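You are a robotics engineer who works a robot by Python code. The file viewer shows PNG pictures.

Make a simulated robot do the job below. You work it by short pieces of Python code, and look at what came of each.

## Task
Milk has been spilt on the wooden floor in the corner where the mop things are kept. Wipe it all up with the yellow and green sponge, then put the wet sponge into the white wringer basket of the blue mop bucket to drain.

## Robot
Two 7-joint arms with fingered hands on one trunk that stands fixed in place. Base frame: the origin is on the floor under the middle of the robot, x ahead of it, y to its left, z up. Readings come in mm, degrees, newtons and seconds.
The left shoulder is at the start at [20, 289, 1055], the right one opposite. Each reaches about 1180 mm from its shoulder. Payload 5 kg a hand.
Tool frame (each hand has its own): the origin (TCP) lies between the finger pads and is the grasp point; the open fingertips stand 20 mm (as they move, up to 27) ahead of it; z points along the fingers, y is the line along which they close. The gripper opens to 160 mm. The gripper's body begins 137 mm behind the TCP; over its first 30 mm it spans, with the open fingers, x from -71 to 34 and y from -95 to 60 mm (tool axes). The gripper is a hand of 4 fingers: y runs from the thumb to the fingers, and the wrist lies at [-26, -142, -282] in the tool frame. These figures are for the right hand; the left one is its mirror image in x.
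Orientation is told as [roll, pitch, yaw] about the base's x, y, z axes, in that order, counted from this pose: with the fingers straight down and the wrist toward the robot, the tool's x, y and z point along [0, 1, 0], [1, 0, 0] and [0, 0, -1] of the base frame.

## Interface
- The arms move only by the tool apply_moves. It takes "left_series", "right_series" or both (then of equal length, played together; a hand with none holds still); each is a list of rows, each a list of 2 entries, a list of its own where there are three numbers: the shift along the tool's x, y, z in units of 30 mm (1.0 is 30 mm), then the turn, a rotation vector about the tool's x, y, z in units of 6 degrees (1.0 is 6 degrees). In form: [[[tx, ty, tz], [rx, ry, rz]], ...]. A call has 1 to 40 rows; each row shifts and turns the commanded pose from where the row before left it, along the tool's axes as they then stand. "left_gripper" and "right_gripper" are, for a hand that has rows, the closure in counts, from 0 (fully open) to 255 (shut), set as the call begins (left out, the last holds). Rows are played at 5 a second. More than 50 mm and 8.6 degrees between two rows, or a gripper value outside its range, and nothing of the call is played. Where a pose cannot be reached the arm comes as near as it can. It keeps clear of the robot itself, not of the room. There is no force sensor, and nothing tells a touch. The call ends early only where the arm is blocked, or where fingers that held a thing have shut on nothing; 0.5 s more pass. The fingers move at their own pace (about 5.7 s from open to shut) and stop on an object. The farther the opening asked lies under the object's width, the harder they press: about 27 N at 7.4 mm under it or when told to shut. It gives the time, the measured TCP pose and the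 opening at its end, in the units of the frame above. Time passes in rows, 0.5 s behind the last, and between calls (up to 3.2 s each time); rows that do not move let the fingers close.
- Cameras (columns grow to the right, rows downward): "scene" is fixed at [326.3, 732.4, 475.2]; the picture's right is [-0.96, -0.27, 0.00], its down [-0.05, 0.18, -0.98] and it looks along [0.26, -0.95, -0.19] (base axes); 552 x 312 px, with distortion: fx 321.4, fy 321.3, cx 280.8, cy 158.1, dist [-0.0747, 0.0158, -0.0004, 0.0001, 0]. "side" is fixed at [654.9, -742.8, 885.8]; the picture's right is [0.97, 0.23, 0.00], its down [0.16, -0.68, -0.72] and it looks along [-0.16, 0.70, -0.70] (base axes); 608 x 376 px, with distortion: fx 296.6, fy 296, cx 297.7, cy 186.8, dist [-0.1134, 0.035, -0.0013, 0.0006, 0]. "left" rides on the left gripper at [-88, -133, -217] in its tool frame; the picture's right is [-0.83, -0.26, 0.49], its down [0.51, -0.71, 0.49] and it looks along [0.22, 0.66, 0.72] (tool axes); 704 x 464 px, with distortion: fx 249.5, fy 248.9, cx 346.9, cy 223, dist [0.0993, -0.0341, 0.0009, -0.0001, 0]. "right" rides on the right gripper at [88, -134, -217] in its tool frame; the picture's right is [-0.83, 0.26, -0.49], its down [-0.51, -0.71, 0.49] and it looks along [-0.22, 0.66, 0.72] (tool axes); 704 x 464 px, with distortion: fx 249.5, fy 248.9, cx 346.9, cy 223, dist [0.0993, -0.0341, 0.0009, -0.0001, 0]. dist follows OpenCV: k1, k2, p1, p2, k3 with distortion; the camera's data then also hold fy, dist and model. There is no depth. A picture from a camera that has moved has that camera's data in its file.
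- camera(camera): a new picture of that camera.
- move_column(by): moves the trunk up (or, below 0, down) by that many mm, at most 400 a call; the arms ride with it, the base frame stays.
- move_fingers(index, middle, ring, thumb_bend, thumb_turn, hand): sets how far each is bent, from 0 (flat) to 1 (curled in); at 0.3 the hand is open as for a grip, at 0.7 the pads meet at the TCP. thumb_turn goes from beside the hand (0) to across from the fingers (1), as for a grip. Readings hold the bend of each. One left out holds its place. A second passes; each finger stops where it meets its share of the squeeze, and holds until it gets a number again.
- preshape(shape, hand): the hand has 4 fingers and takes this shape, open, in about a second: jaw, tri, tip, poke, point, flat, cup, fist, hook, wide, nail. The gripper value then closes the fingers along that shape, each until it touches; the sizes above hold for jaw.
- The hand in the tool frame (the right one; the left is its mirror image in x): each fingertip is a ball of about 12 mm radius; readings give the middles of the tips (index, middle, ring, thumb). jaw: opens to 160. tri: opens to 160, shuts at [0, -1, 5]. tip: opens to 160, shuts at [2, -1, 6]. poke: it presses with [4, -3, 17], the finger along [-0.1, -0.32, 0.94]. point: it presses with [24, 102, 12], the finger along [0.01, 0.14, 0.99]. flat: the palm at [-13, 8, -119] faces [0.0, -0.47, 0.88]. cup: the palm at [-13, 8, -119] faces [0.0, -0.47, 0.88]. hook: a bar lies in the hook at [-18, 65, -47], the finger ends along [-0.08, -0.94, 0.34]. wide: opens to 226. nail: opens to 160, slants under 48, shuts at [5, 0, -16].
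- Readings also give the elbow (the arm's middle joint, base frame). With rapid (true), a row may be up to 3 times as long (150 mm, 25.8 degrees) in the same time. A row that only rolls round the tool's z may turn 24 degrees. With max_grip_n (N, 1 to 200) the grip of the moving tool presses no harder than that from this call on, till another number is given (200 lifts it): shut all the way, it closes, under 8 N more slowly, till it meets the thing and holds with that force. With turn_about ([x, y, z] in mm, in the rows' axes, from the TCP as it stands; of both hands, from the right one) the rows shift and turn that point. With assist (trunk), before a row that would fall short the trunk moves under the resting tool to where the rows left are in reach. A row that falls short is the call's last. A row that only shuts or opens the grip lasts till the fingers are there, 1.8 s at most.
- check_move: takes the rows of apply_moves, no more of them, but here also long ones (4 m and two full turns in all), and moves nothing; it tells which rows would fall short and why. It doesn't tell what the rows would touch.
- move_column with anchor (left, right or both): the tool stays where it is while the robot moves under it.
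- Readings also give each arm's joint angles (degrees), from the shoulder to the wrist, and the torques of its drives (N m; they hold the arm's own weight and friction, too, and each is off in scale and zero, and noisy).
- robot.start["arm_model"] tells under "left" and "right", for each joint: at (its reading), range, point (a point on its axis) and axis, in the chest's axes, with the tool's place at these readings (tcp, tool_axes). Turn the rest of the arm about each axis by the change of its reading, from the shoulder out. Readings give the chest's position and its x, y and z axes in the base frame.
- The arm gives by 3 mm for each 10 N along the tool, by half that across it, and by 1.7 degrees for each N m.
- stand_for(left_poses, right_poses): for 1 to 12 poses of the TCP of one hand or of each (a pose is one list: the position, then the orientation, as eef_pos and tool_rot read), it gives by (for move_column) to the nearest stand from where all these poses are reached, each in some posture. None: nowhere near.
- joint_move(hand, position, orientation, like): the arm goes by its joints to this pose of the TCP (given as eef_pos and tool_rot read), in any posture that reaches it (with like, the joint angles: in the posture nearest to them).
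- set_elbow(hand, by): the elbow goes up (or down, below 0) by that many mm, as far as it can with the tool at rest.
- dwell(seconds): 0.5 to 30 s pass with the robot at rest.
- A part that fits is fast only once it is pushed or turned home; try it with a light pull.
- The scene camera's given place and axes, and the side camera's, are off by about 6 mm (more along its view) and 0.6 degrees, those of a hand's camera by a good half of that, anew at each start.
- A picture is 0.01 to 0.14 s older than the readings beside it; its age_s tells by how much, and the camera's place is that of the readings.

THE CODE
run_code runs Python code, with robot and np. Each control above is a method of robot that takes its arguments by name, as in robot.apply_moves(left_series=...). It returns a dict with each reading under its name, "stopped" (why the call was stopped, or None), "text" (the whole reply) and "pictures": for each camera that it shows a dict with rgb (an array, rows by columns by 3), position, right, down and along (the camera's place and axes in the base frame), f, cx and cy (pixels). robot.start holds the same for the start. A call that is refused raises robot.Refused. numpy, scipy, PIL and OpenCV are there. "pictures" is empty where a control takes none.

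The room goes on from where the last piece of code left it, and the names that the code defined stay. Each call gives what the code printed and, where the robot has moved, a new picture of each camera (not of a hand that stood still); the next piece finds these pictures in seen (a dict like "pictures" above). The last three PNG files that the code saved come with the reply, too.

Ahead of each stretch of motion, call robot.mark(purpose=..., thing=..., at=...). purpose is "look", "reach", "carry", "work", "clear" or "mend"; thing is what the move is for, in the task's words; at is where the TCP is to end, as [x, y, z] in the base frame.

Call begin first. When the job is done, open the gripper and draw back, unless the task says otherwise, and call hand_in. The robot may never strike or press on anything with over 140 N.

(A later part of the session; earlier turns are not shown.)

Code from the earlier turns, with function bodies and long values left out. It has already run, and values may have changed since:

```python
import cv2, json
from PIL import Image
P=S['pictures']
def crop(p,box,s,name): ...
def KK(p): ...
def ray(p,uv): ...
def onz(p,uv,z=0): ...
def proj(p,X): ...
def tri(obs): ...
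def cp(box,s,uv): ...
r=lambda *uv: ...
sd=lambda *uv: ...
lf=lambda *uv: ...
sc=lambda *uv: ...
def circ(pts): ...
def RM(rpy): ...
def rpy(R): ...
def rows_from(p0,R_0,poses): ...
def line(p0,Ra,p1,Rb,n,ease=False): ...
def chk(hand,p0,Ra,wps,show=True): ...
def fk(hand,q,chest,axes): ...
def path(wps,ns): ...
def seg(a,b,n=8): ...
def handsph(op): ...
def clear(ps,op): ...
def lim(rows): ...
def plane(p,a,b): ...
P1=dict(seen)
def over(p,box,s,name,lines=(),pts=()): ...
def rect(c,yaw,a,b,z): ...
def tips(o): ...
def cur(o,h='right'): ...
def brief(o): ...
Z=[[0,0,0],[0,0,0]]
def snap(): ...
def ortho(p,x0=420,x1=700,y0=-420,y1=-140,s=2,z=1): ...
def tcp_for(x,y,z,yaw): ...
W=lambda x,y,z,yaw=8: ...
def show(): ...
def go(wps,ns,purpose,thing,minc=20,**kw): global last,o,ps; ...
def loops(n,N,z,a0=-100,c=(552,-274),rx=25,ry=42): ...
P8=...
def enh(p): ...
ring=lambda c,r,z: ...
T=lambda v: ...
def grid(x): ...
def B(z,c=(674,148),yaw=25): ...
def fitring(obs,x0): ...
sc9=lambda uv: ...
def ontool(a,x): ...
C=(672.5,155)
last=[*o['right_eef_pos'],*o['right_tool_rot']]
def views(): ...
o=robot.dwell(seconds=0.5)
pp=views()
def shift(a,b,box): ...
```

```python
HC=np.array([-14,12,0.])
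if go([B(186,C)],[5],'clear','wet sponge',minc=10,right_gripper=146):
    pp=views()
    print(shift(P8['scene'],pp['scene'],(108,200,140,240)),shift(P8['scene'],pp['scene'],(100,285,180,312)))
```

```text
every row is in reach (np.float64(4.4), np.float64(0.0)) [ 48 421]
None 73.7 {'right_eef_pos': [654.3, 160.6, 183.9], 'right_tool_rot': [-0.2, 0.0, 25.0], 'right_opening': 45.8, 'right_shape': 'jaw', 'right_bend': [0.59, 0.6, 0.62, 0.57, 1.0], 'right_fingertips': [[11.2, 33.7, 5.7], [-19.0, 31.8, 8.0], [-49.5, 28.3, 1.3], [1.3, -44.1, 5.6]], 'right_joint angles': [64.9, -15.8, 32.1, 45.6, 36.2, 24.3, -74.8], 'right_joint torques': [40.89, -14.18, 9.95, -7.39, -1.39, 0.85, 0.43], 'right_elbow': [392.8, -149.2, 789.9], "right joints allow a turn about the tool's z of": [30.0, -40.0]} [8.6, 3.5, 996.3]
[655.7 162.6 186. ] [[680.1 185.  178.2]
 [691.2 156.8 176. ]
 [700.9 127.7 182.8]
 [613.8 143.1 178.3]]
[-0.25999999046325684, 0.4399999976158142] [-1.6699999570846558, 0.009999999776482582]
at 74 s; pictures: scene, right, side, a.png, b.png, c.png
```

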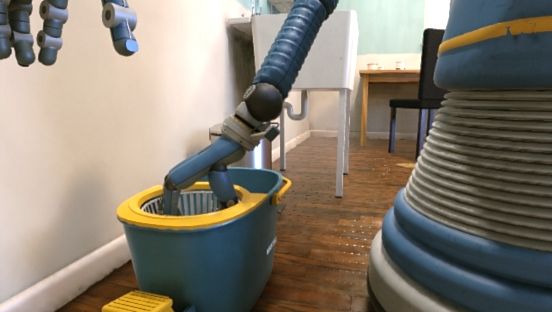

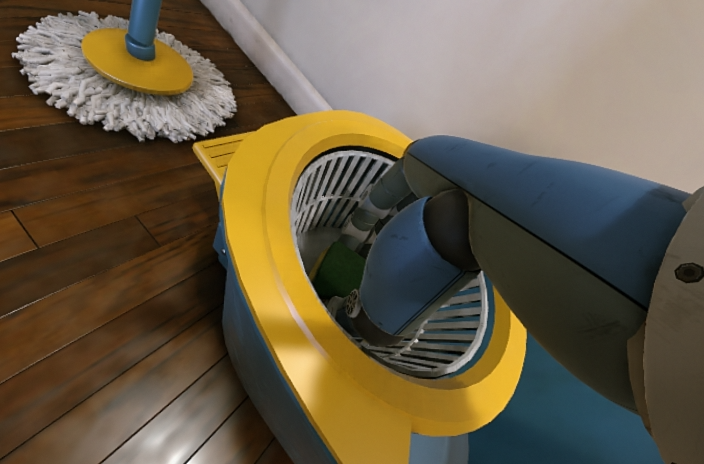

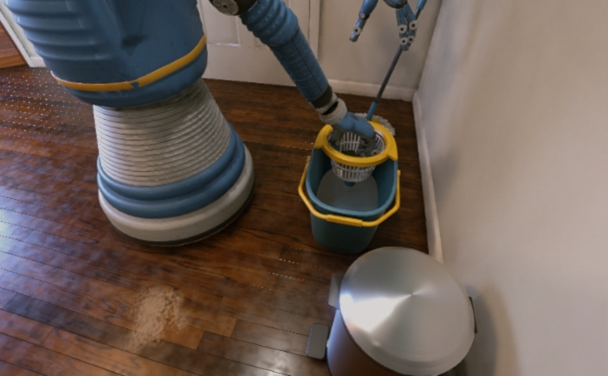

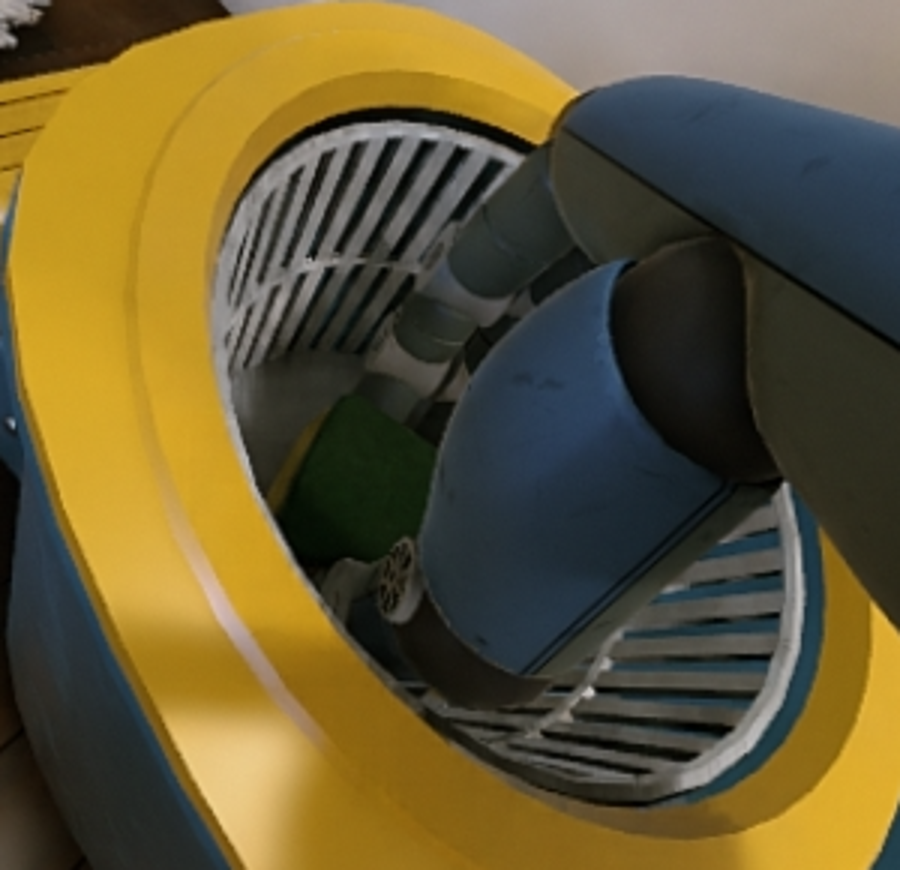

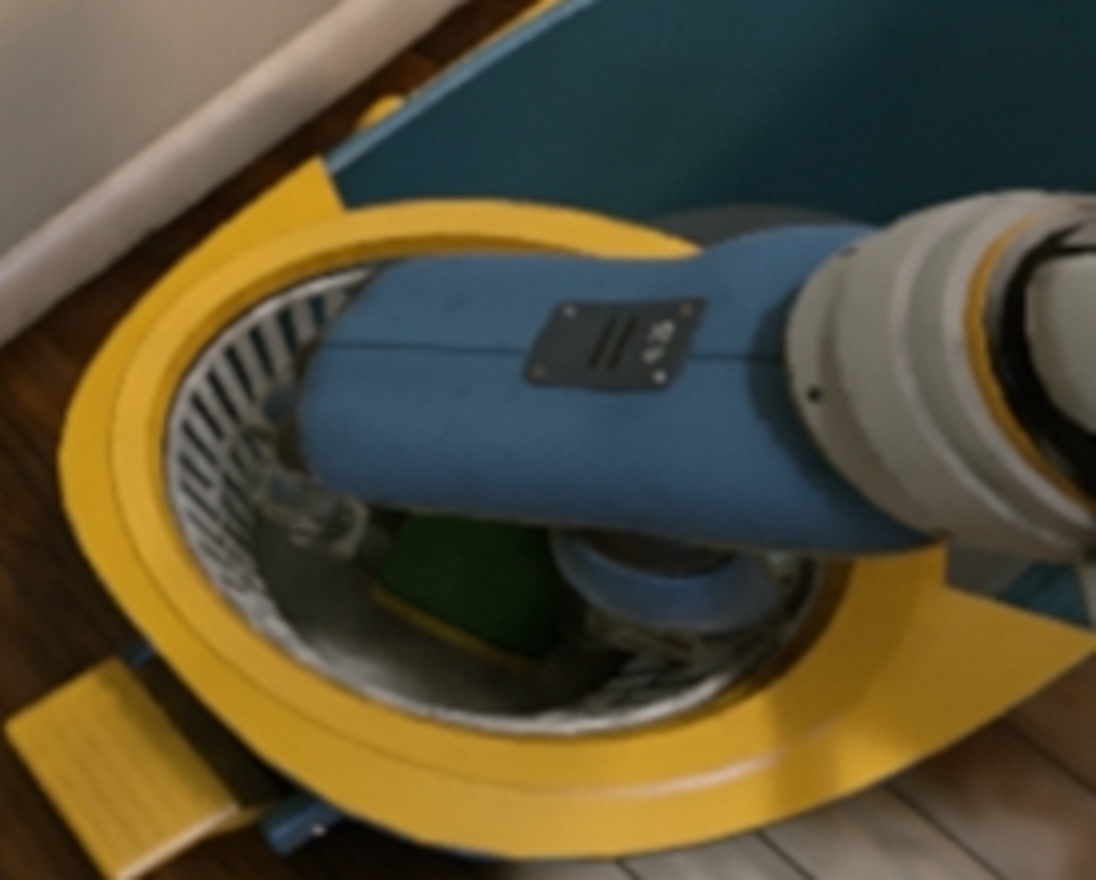

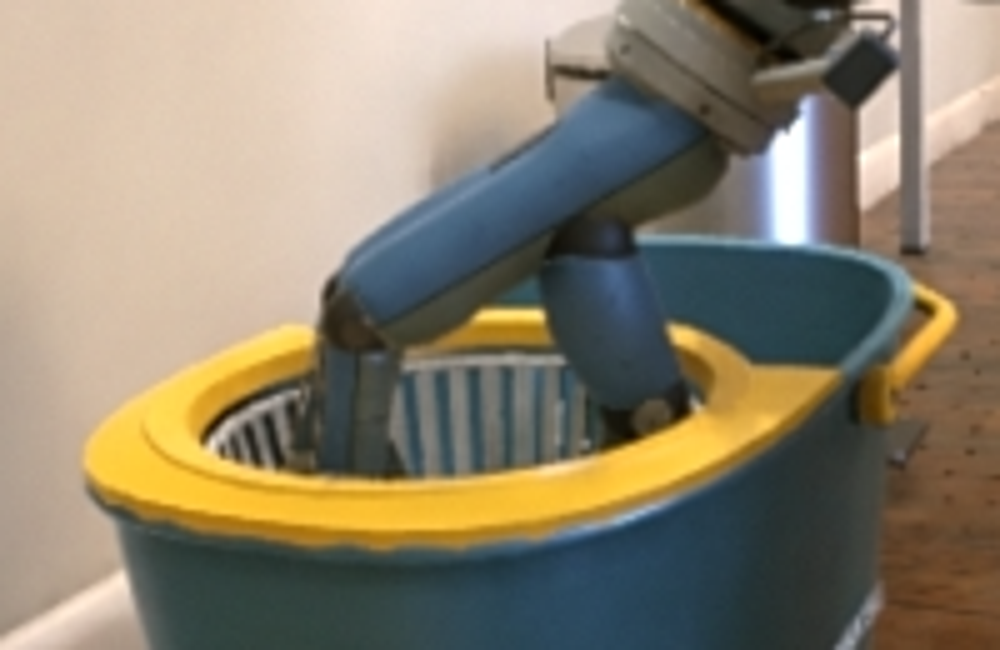

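```python
robot.mark(purpose='mend',thing='let go of the wet sponge',at=np.round(last[:3]).tolist())
o=robot.move_fingers(index=0.525,middle=0.535,ring=0.535,thumb_bend=0.525,hand='right');brief(o)
pp=views()
print(shift(P8['scene'],pp['scene'],(108,200,140,240)),shift(P8['scene'],pp['scene'],(100,285,180,312)))
```

```text
None 75.1 {'right_eef_pos': [655.6, 158.5, 187.1], 'right_tool_rot': [-0.2, 0.5, 25.0], 'right_opening': 80.8, 'right_shape': 'fingers', 'right_bend': [0.52, 0.53, 0.53, 0.54, 1.0], 'right_fingertips': [[10.7, 48.4, 5.9], [-19.0, 46.7, 6.6], [-48.6, 46.9, -0.2], [2.5, -46.4, 4.4]], 'right_joint angles': [65.3, -16.0, 31.7, 45.6, 38.0, 23.9, -76.0], 'right_joint torques': [36.44, -14.1, 8.58, -4.98, -0.99, 0.3, 0.31], 'right_elbow': [392.7, -146.6, 793.4]} [8.4, 3.5, 996.3]
[-0.09000000357627869, 0.23000000417232513] [-0.8399999737739563, 0.18000000715255737]
at 75 s; pictures: scene, right, side, a.png, b.png, c.png
```

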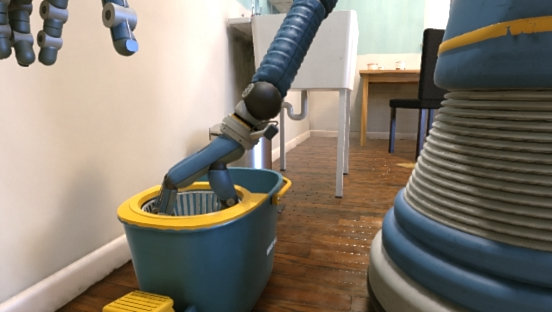

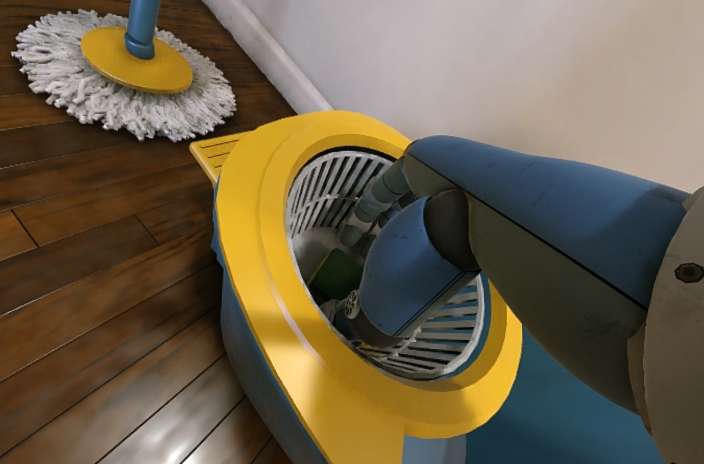

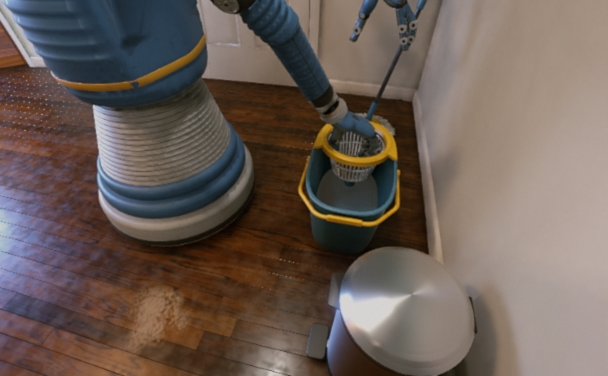

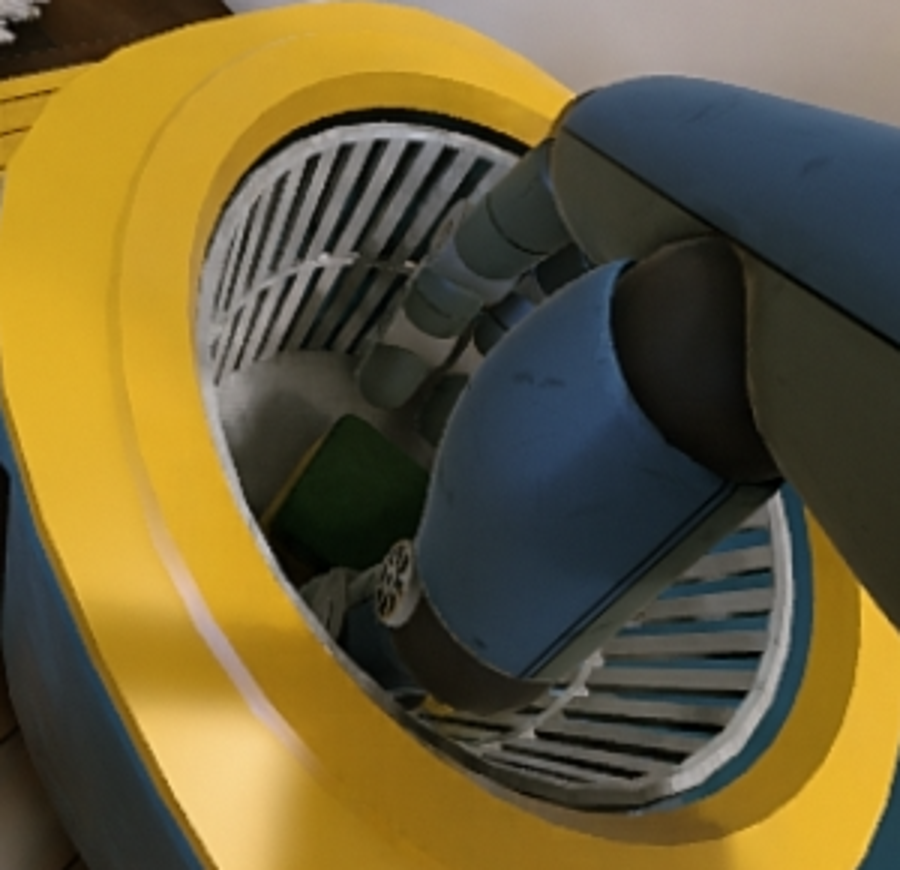

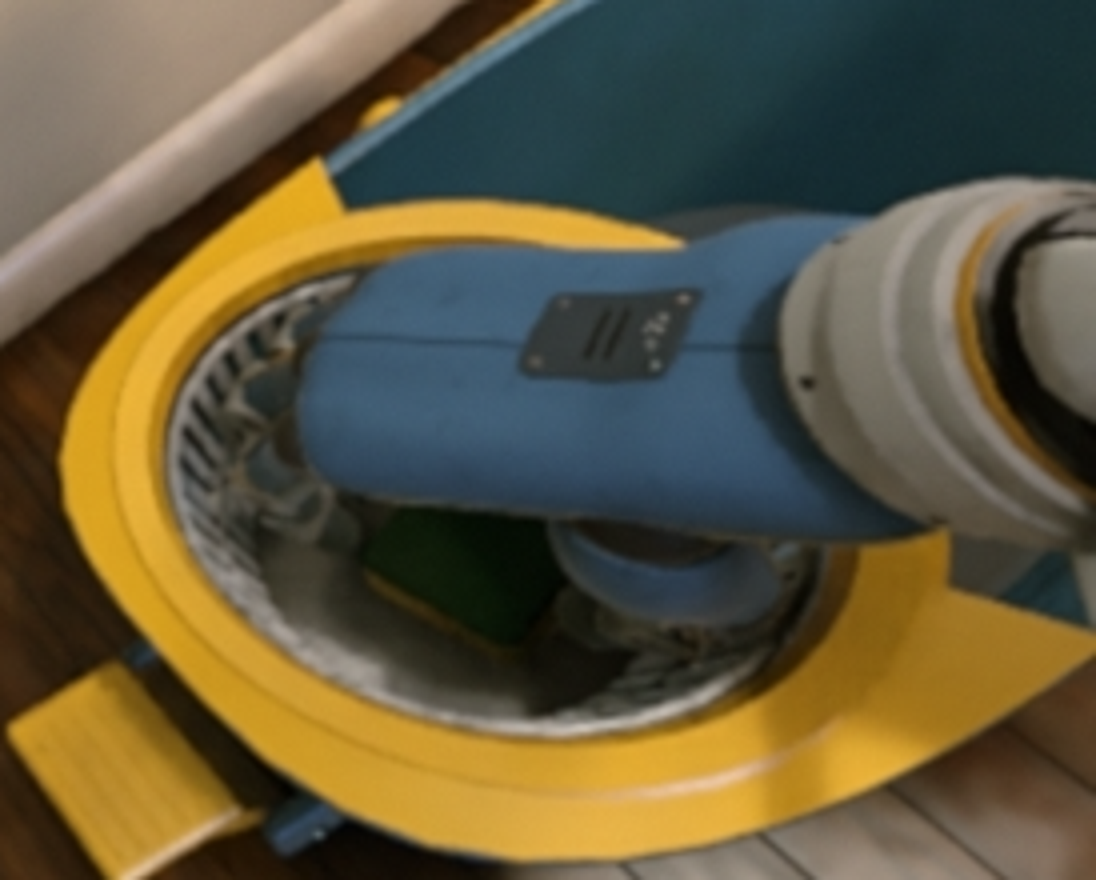

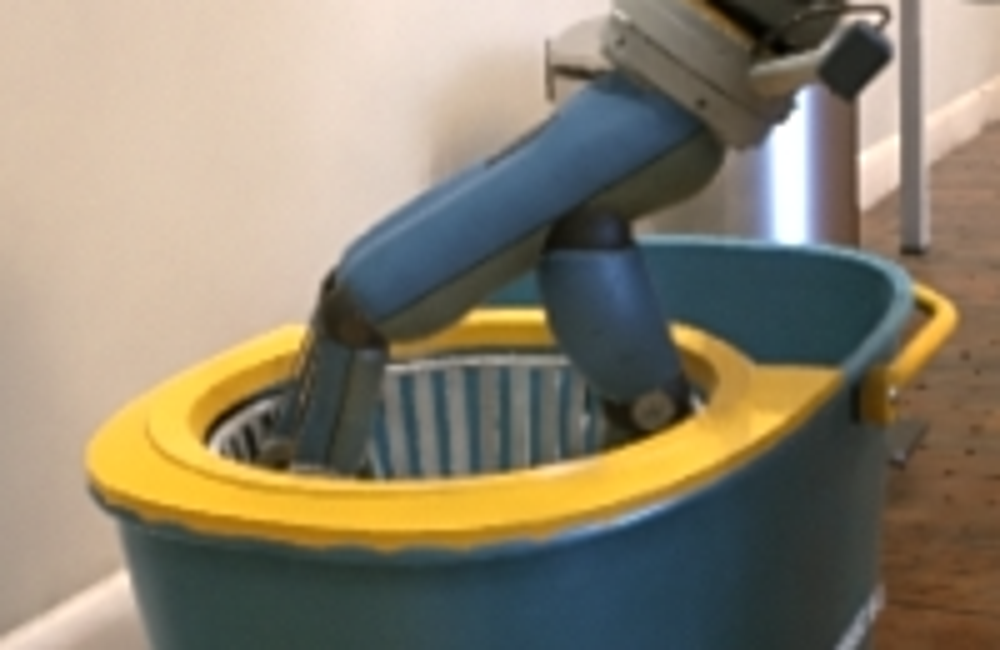

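```python
HC=np.array([-14,11,0.])
if go([B(215,C),B(335,C)],[3,6],'clear','wet sponge and bucket',minc=10) and not o['stopped']:
    go([[635,130,410,0,0,22],[585,20,480,0,0,14]],[3,6],'clear','wet sponge and bucket',minc=10,right_gripper=0)
pp=views()
print(shift(P['scene'],pp['scene'],(108,200,140,240)),shift(P['scene'],pp['scene'],(100,285,180,312)),shift(P1['side'],pp['side'],(345,195,405,232)))
Image.fromarray(np.vstack([np.hstack([ortho(P['scene']),ortho(P['side'])]),np.hstack([ortho(pp['scene']),ortho(pp['side'])])])).save('c.png')
```

```text
every row is in reach (np.float64(25.8), np.float64(0.0)) [ 49 423]
None 77.5 {'right_eef_pos': [656.3, 161.6, 334.4], 'right_tool_rot': [-0.2, -0.1, 24.9], 'right_opening': 84.1, 'right_shape': 'fingers', 'right_bend': [0.52, 0.53, 0.53, 0.52, 0.99], 'right_fingertips': [[10.7, 48.4, 5.9], [-19.0, 46.7, 6.6], [-48.6, 46.9, -0.2], [3.8, -50.9, 5.3]], 'right_joint angles': [85.1, -10.8, 37.8, 73.0, 38.9, 33.7, -71.5], 'right_joint torques': [43.68, -5.23, 15.37, -7.55, -2.3, 1.12, 0.46], 'right_elbow': [450.3, -182.0, 931.8], "right joints allow a turn about the tool's z of": [70.0, -80.0]} [7.8, 3.5, 997.5]
[656.6 163.  335. ] [[695.7 191.7 328.5]
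 [706.7 164.  327.9]
 [719.3 137.3 334.9]
 [608.5 143.6 329. ]]
every row is in reach (np.float64(31.1), np.float64(1.5)) [106 355]
None 79.9 {'right_eef_pos': [582.9, 19.7, 476.2], 'right_tool_rot': [0.1, -0.1, 13.9], 'right_opening': 152.5, 'right_shape': 'jaw', 'right_bend': [0.32, 0.3, 0.3, 0.33, 0.97], 'right_fingertips': [[11.1, 87.2, 7.0], [-19.8, 91.8, 5.1], [-48.0, 93.5, 1.4], [0.2, -92.9, 3.6]], 'right_joint angles': [103.0, 6.4, 41.1, 111.0, 35.0, 51.8, -57.0], 'right_joint torques': [40.36, -1.18, 17.53, -2.81, -3.06, 2.08, 0.39], 'right_elbow': [463.0, -314.6, 1075.0], "right joints allow a turn about the tool's z of": [290.0, -220.0]} [7.8, 3.4, 999.6]
[585.  20. 480.] [[664.9  51.4 469.4]
 [676.8  22.5 471.2]
 [685.2  -4.4 474.9]
 [492.7  -2.4 472.4]]
[0.6200000047683716, 1.3899999856948853] [-0.7799999713897705, 0.03999999910593033] [-0.10999999940395355, -0.019999999552965164]
at 80 s; pictures: scene, right, side, a.png, b.png, c.png
```

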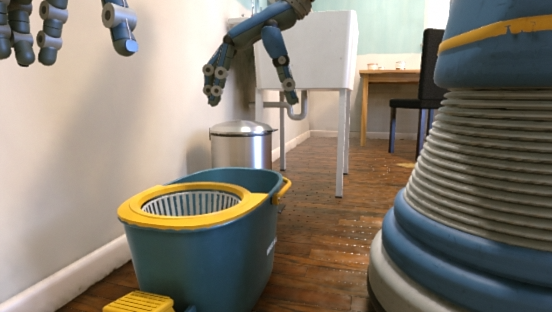

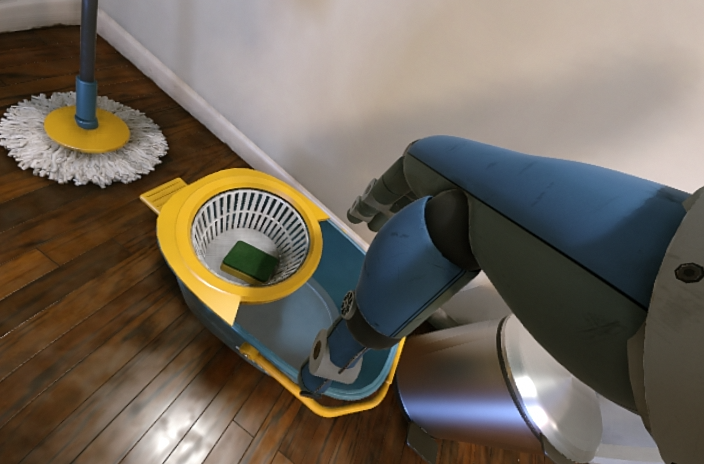

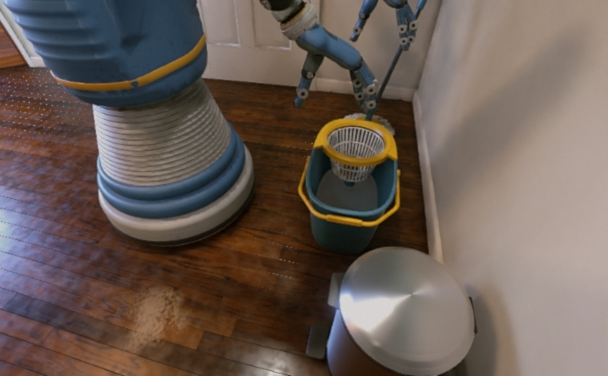

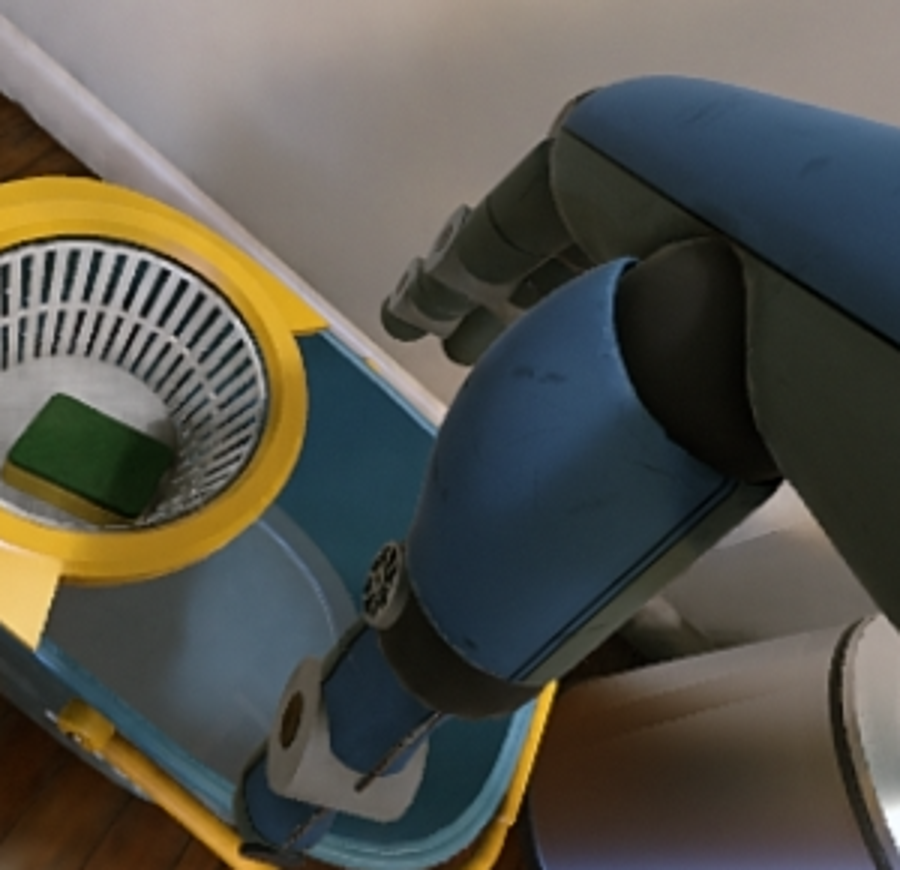

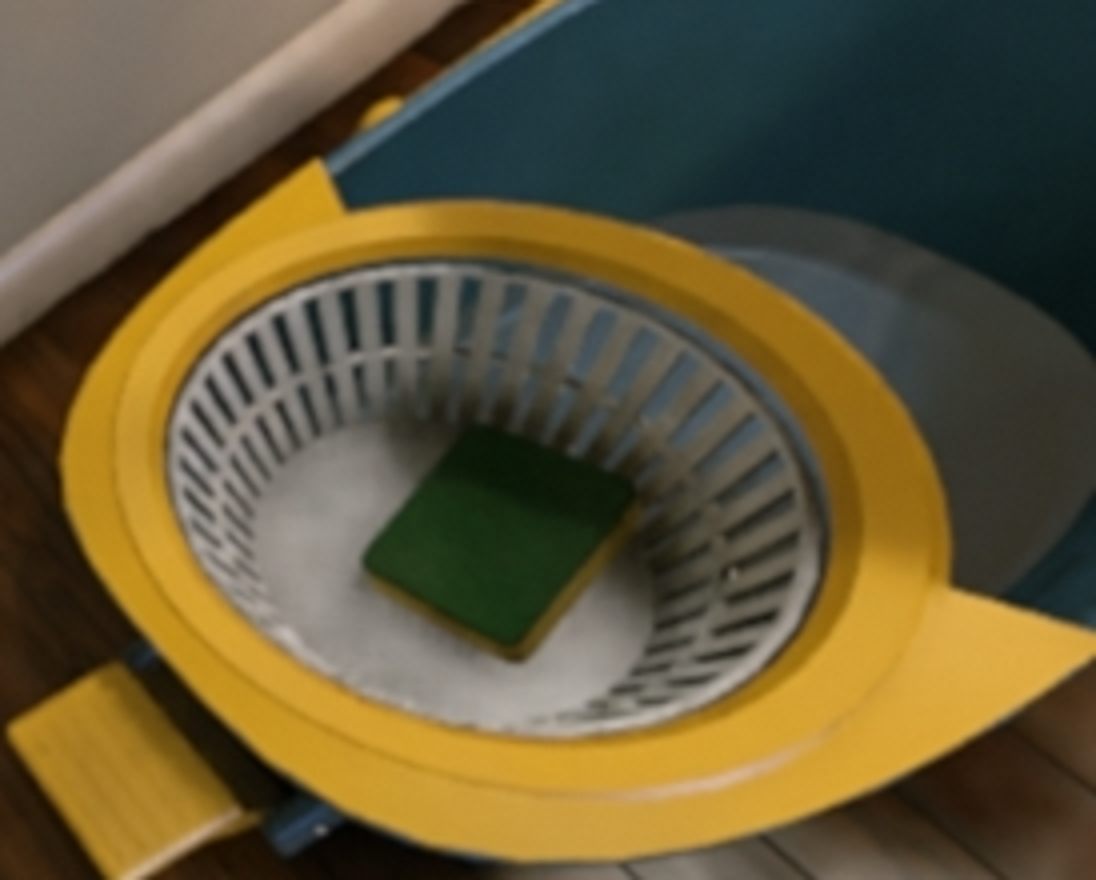

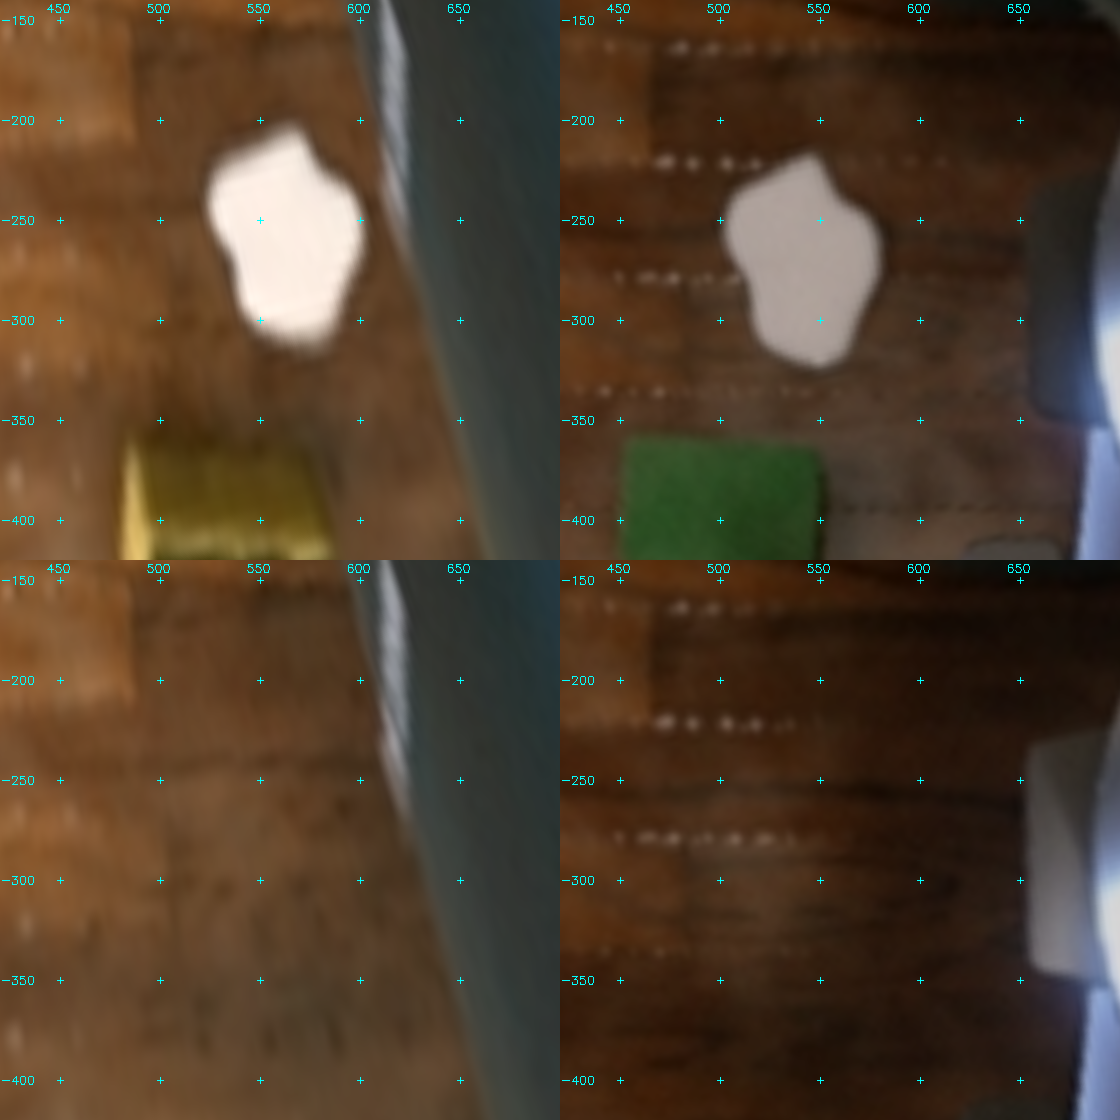

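Request:
hand_in()

```text
Handed in.
```

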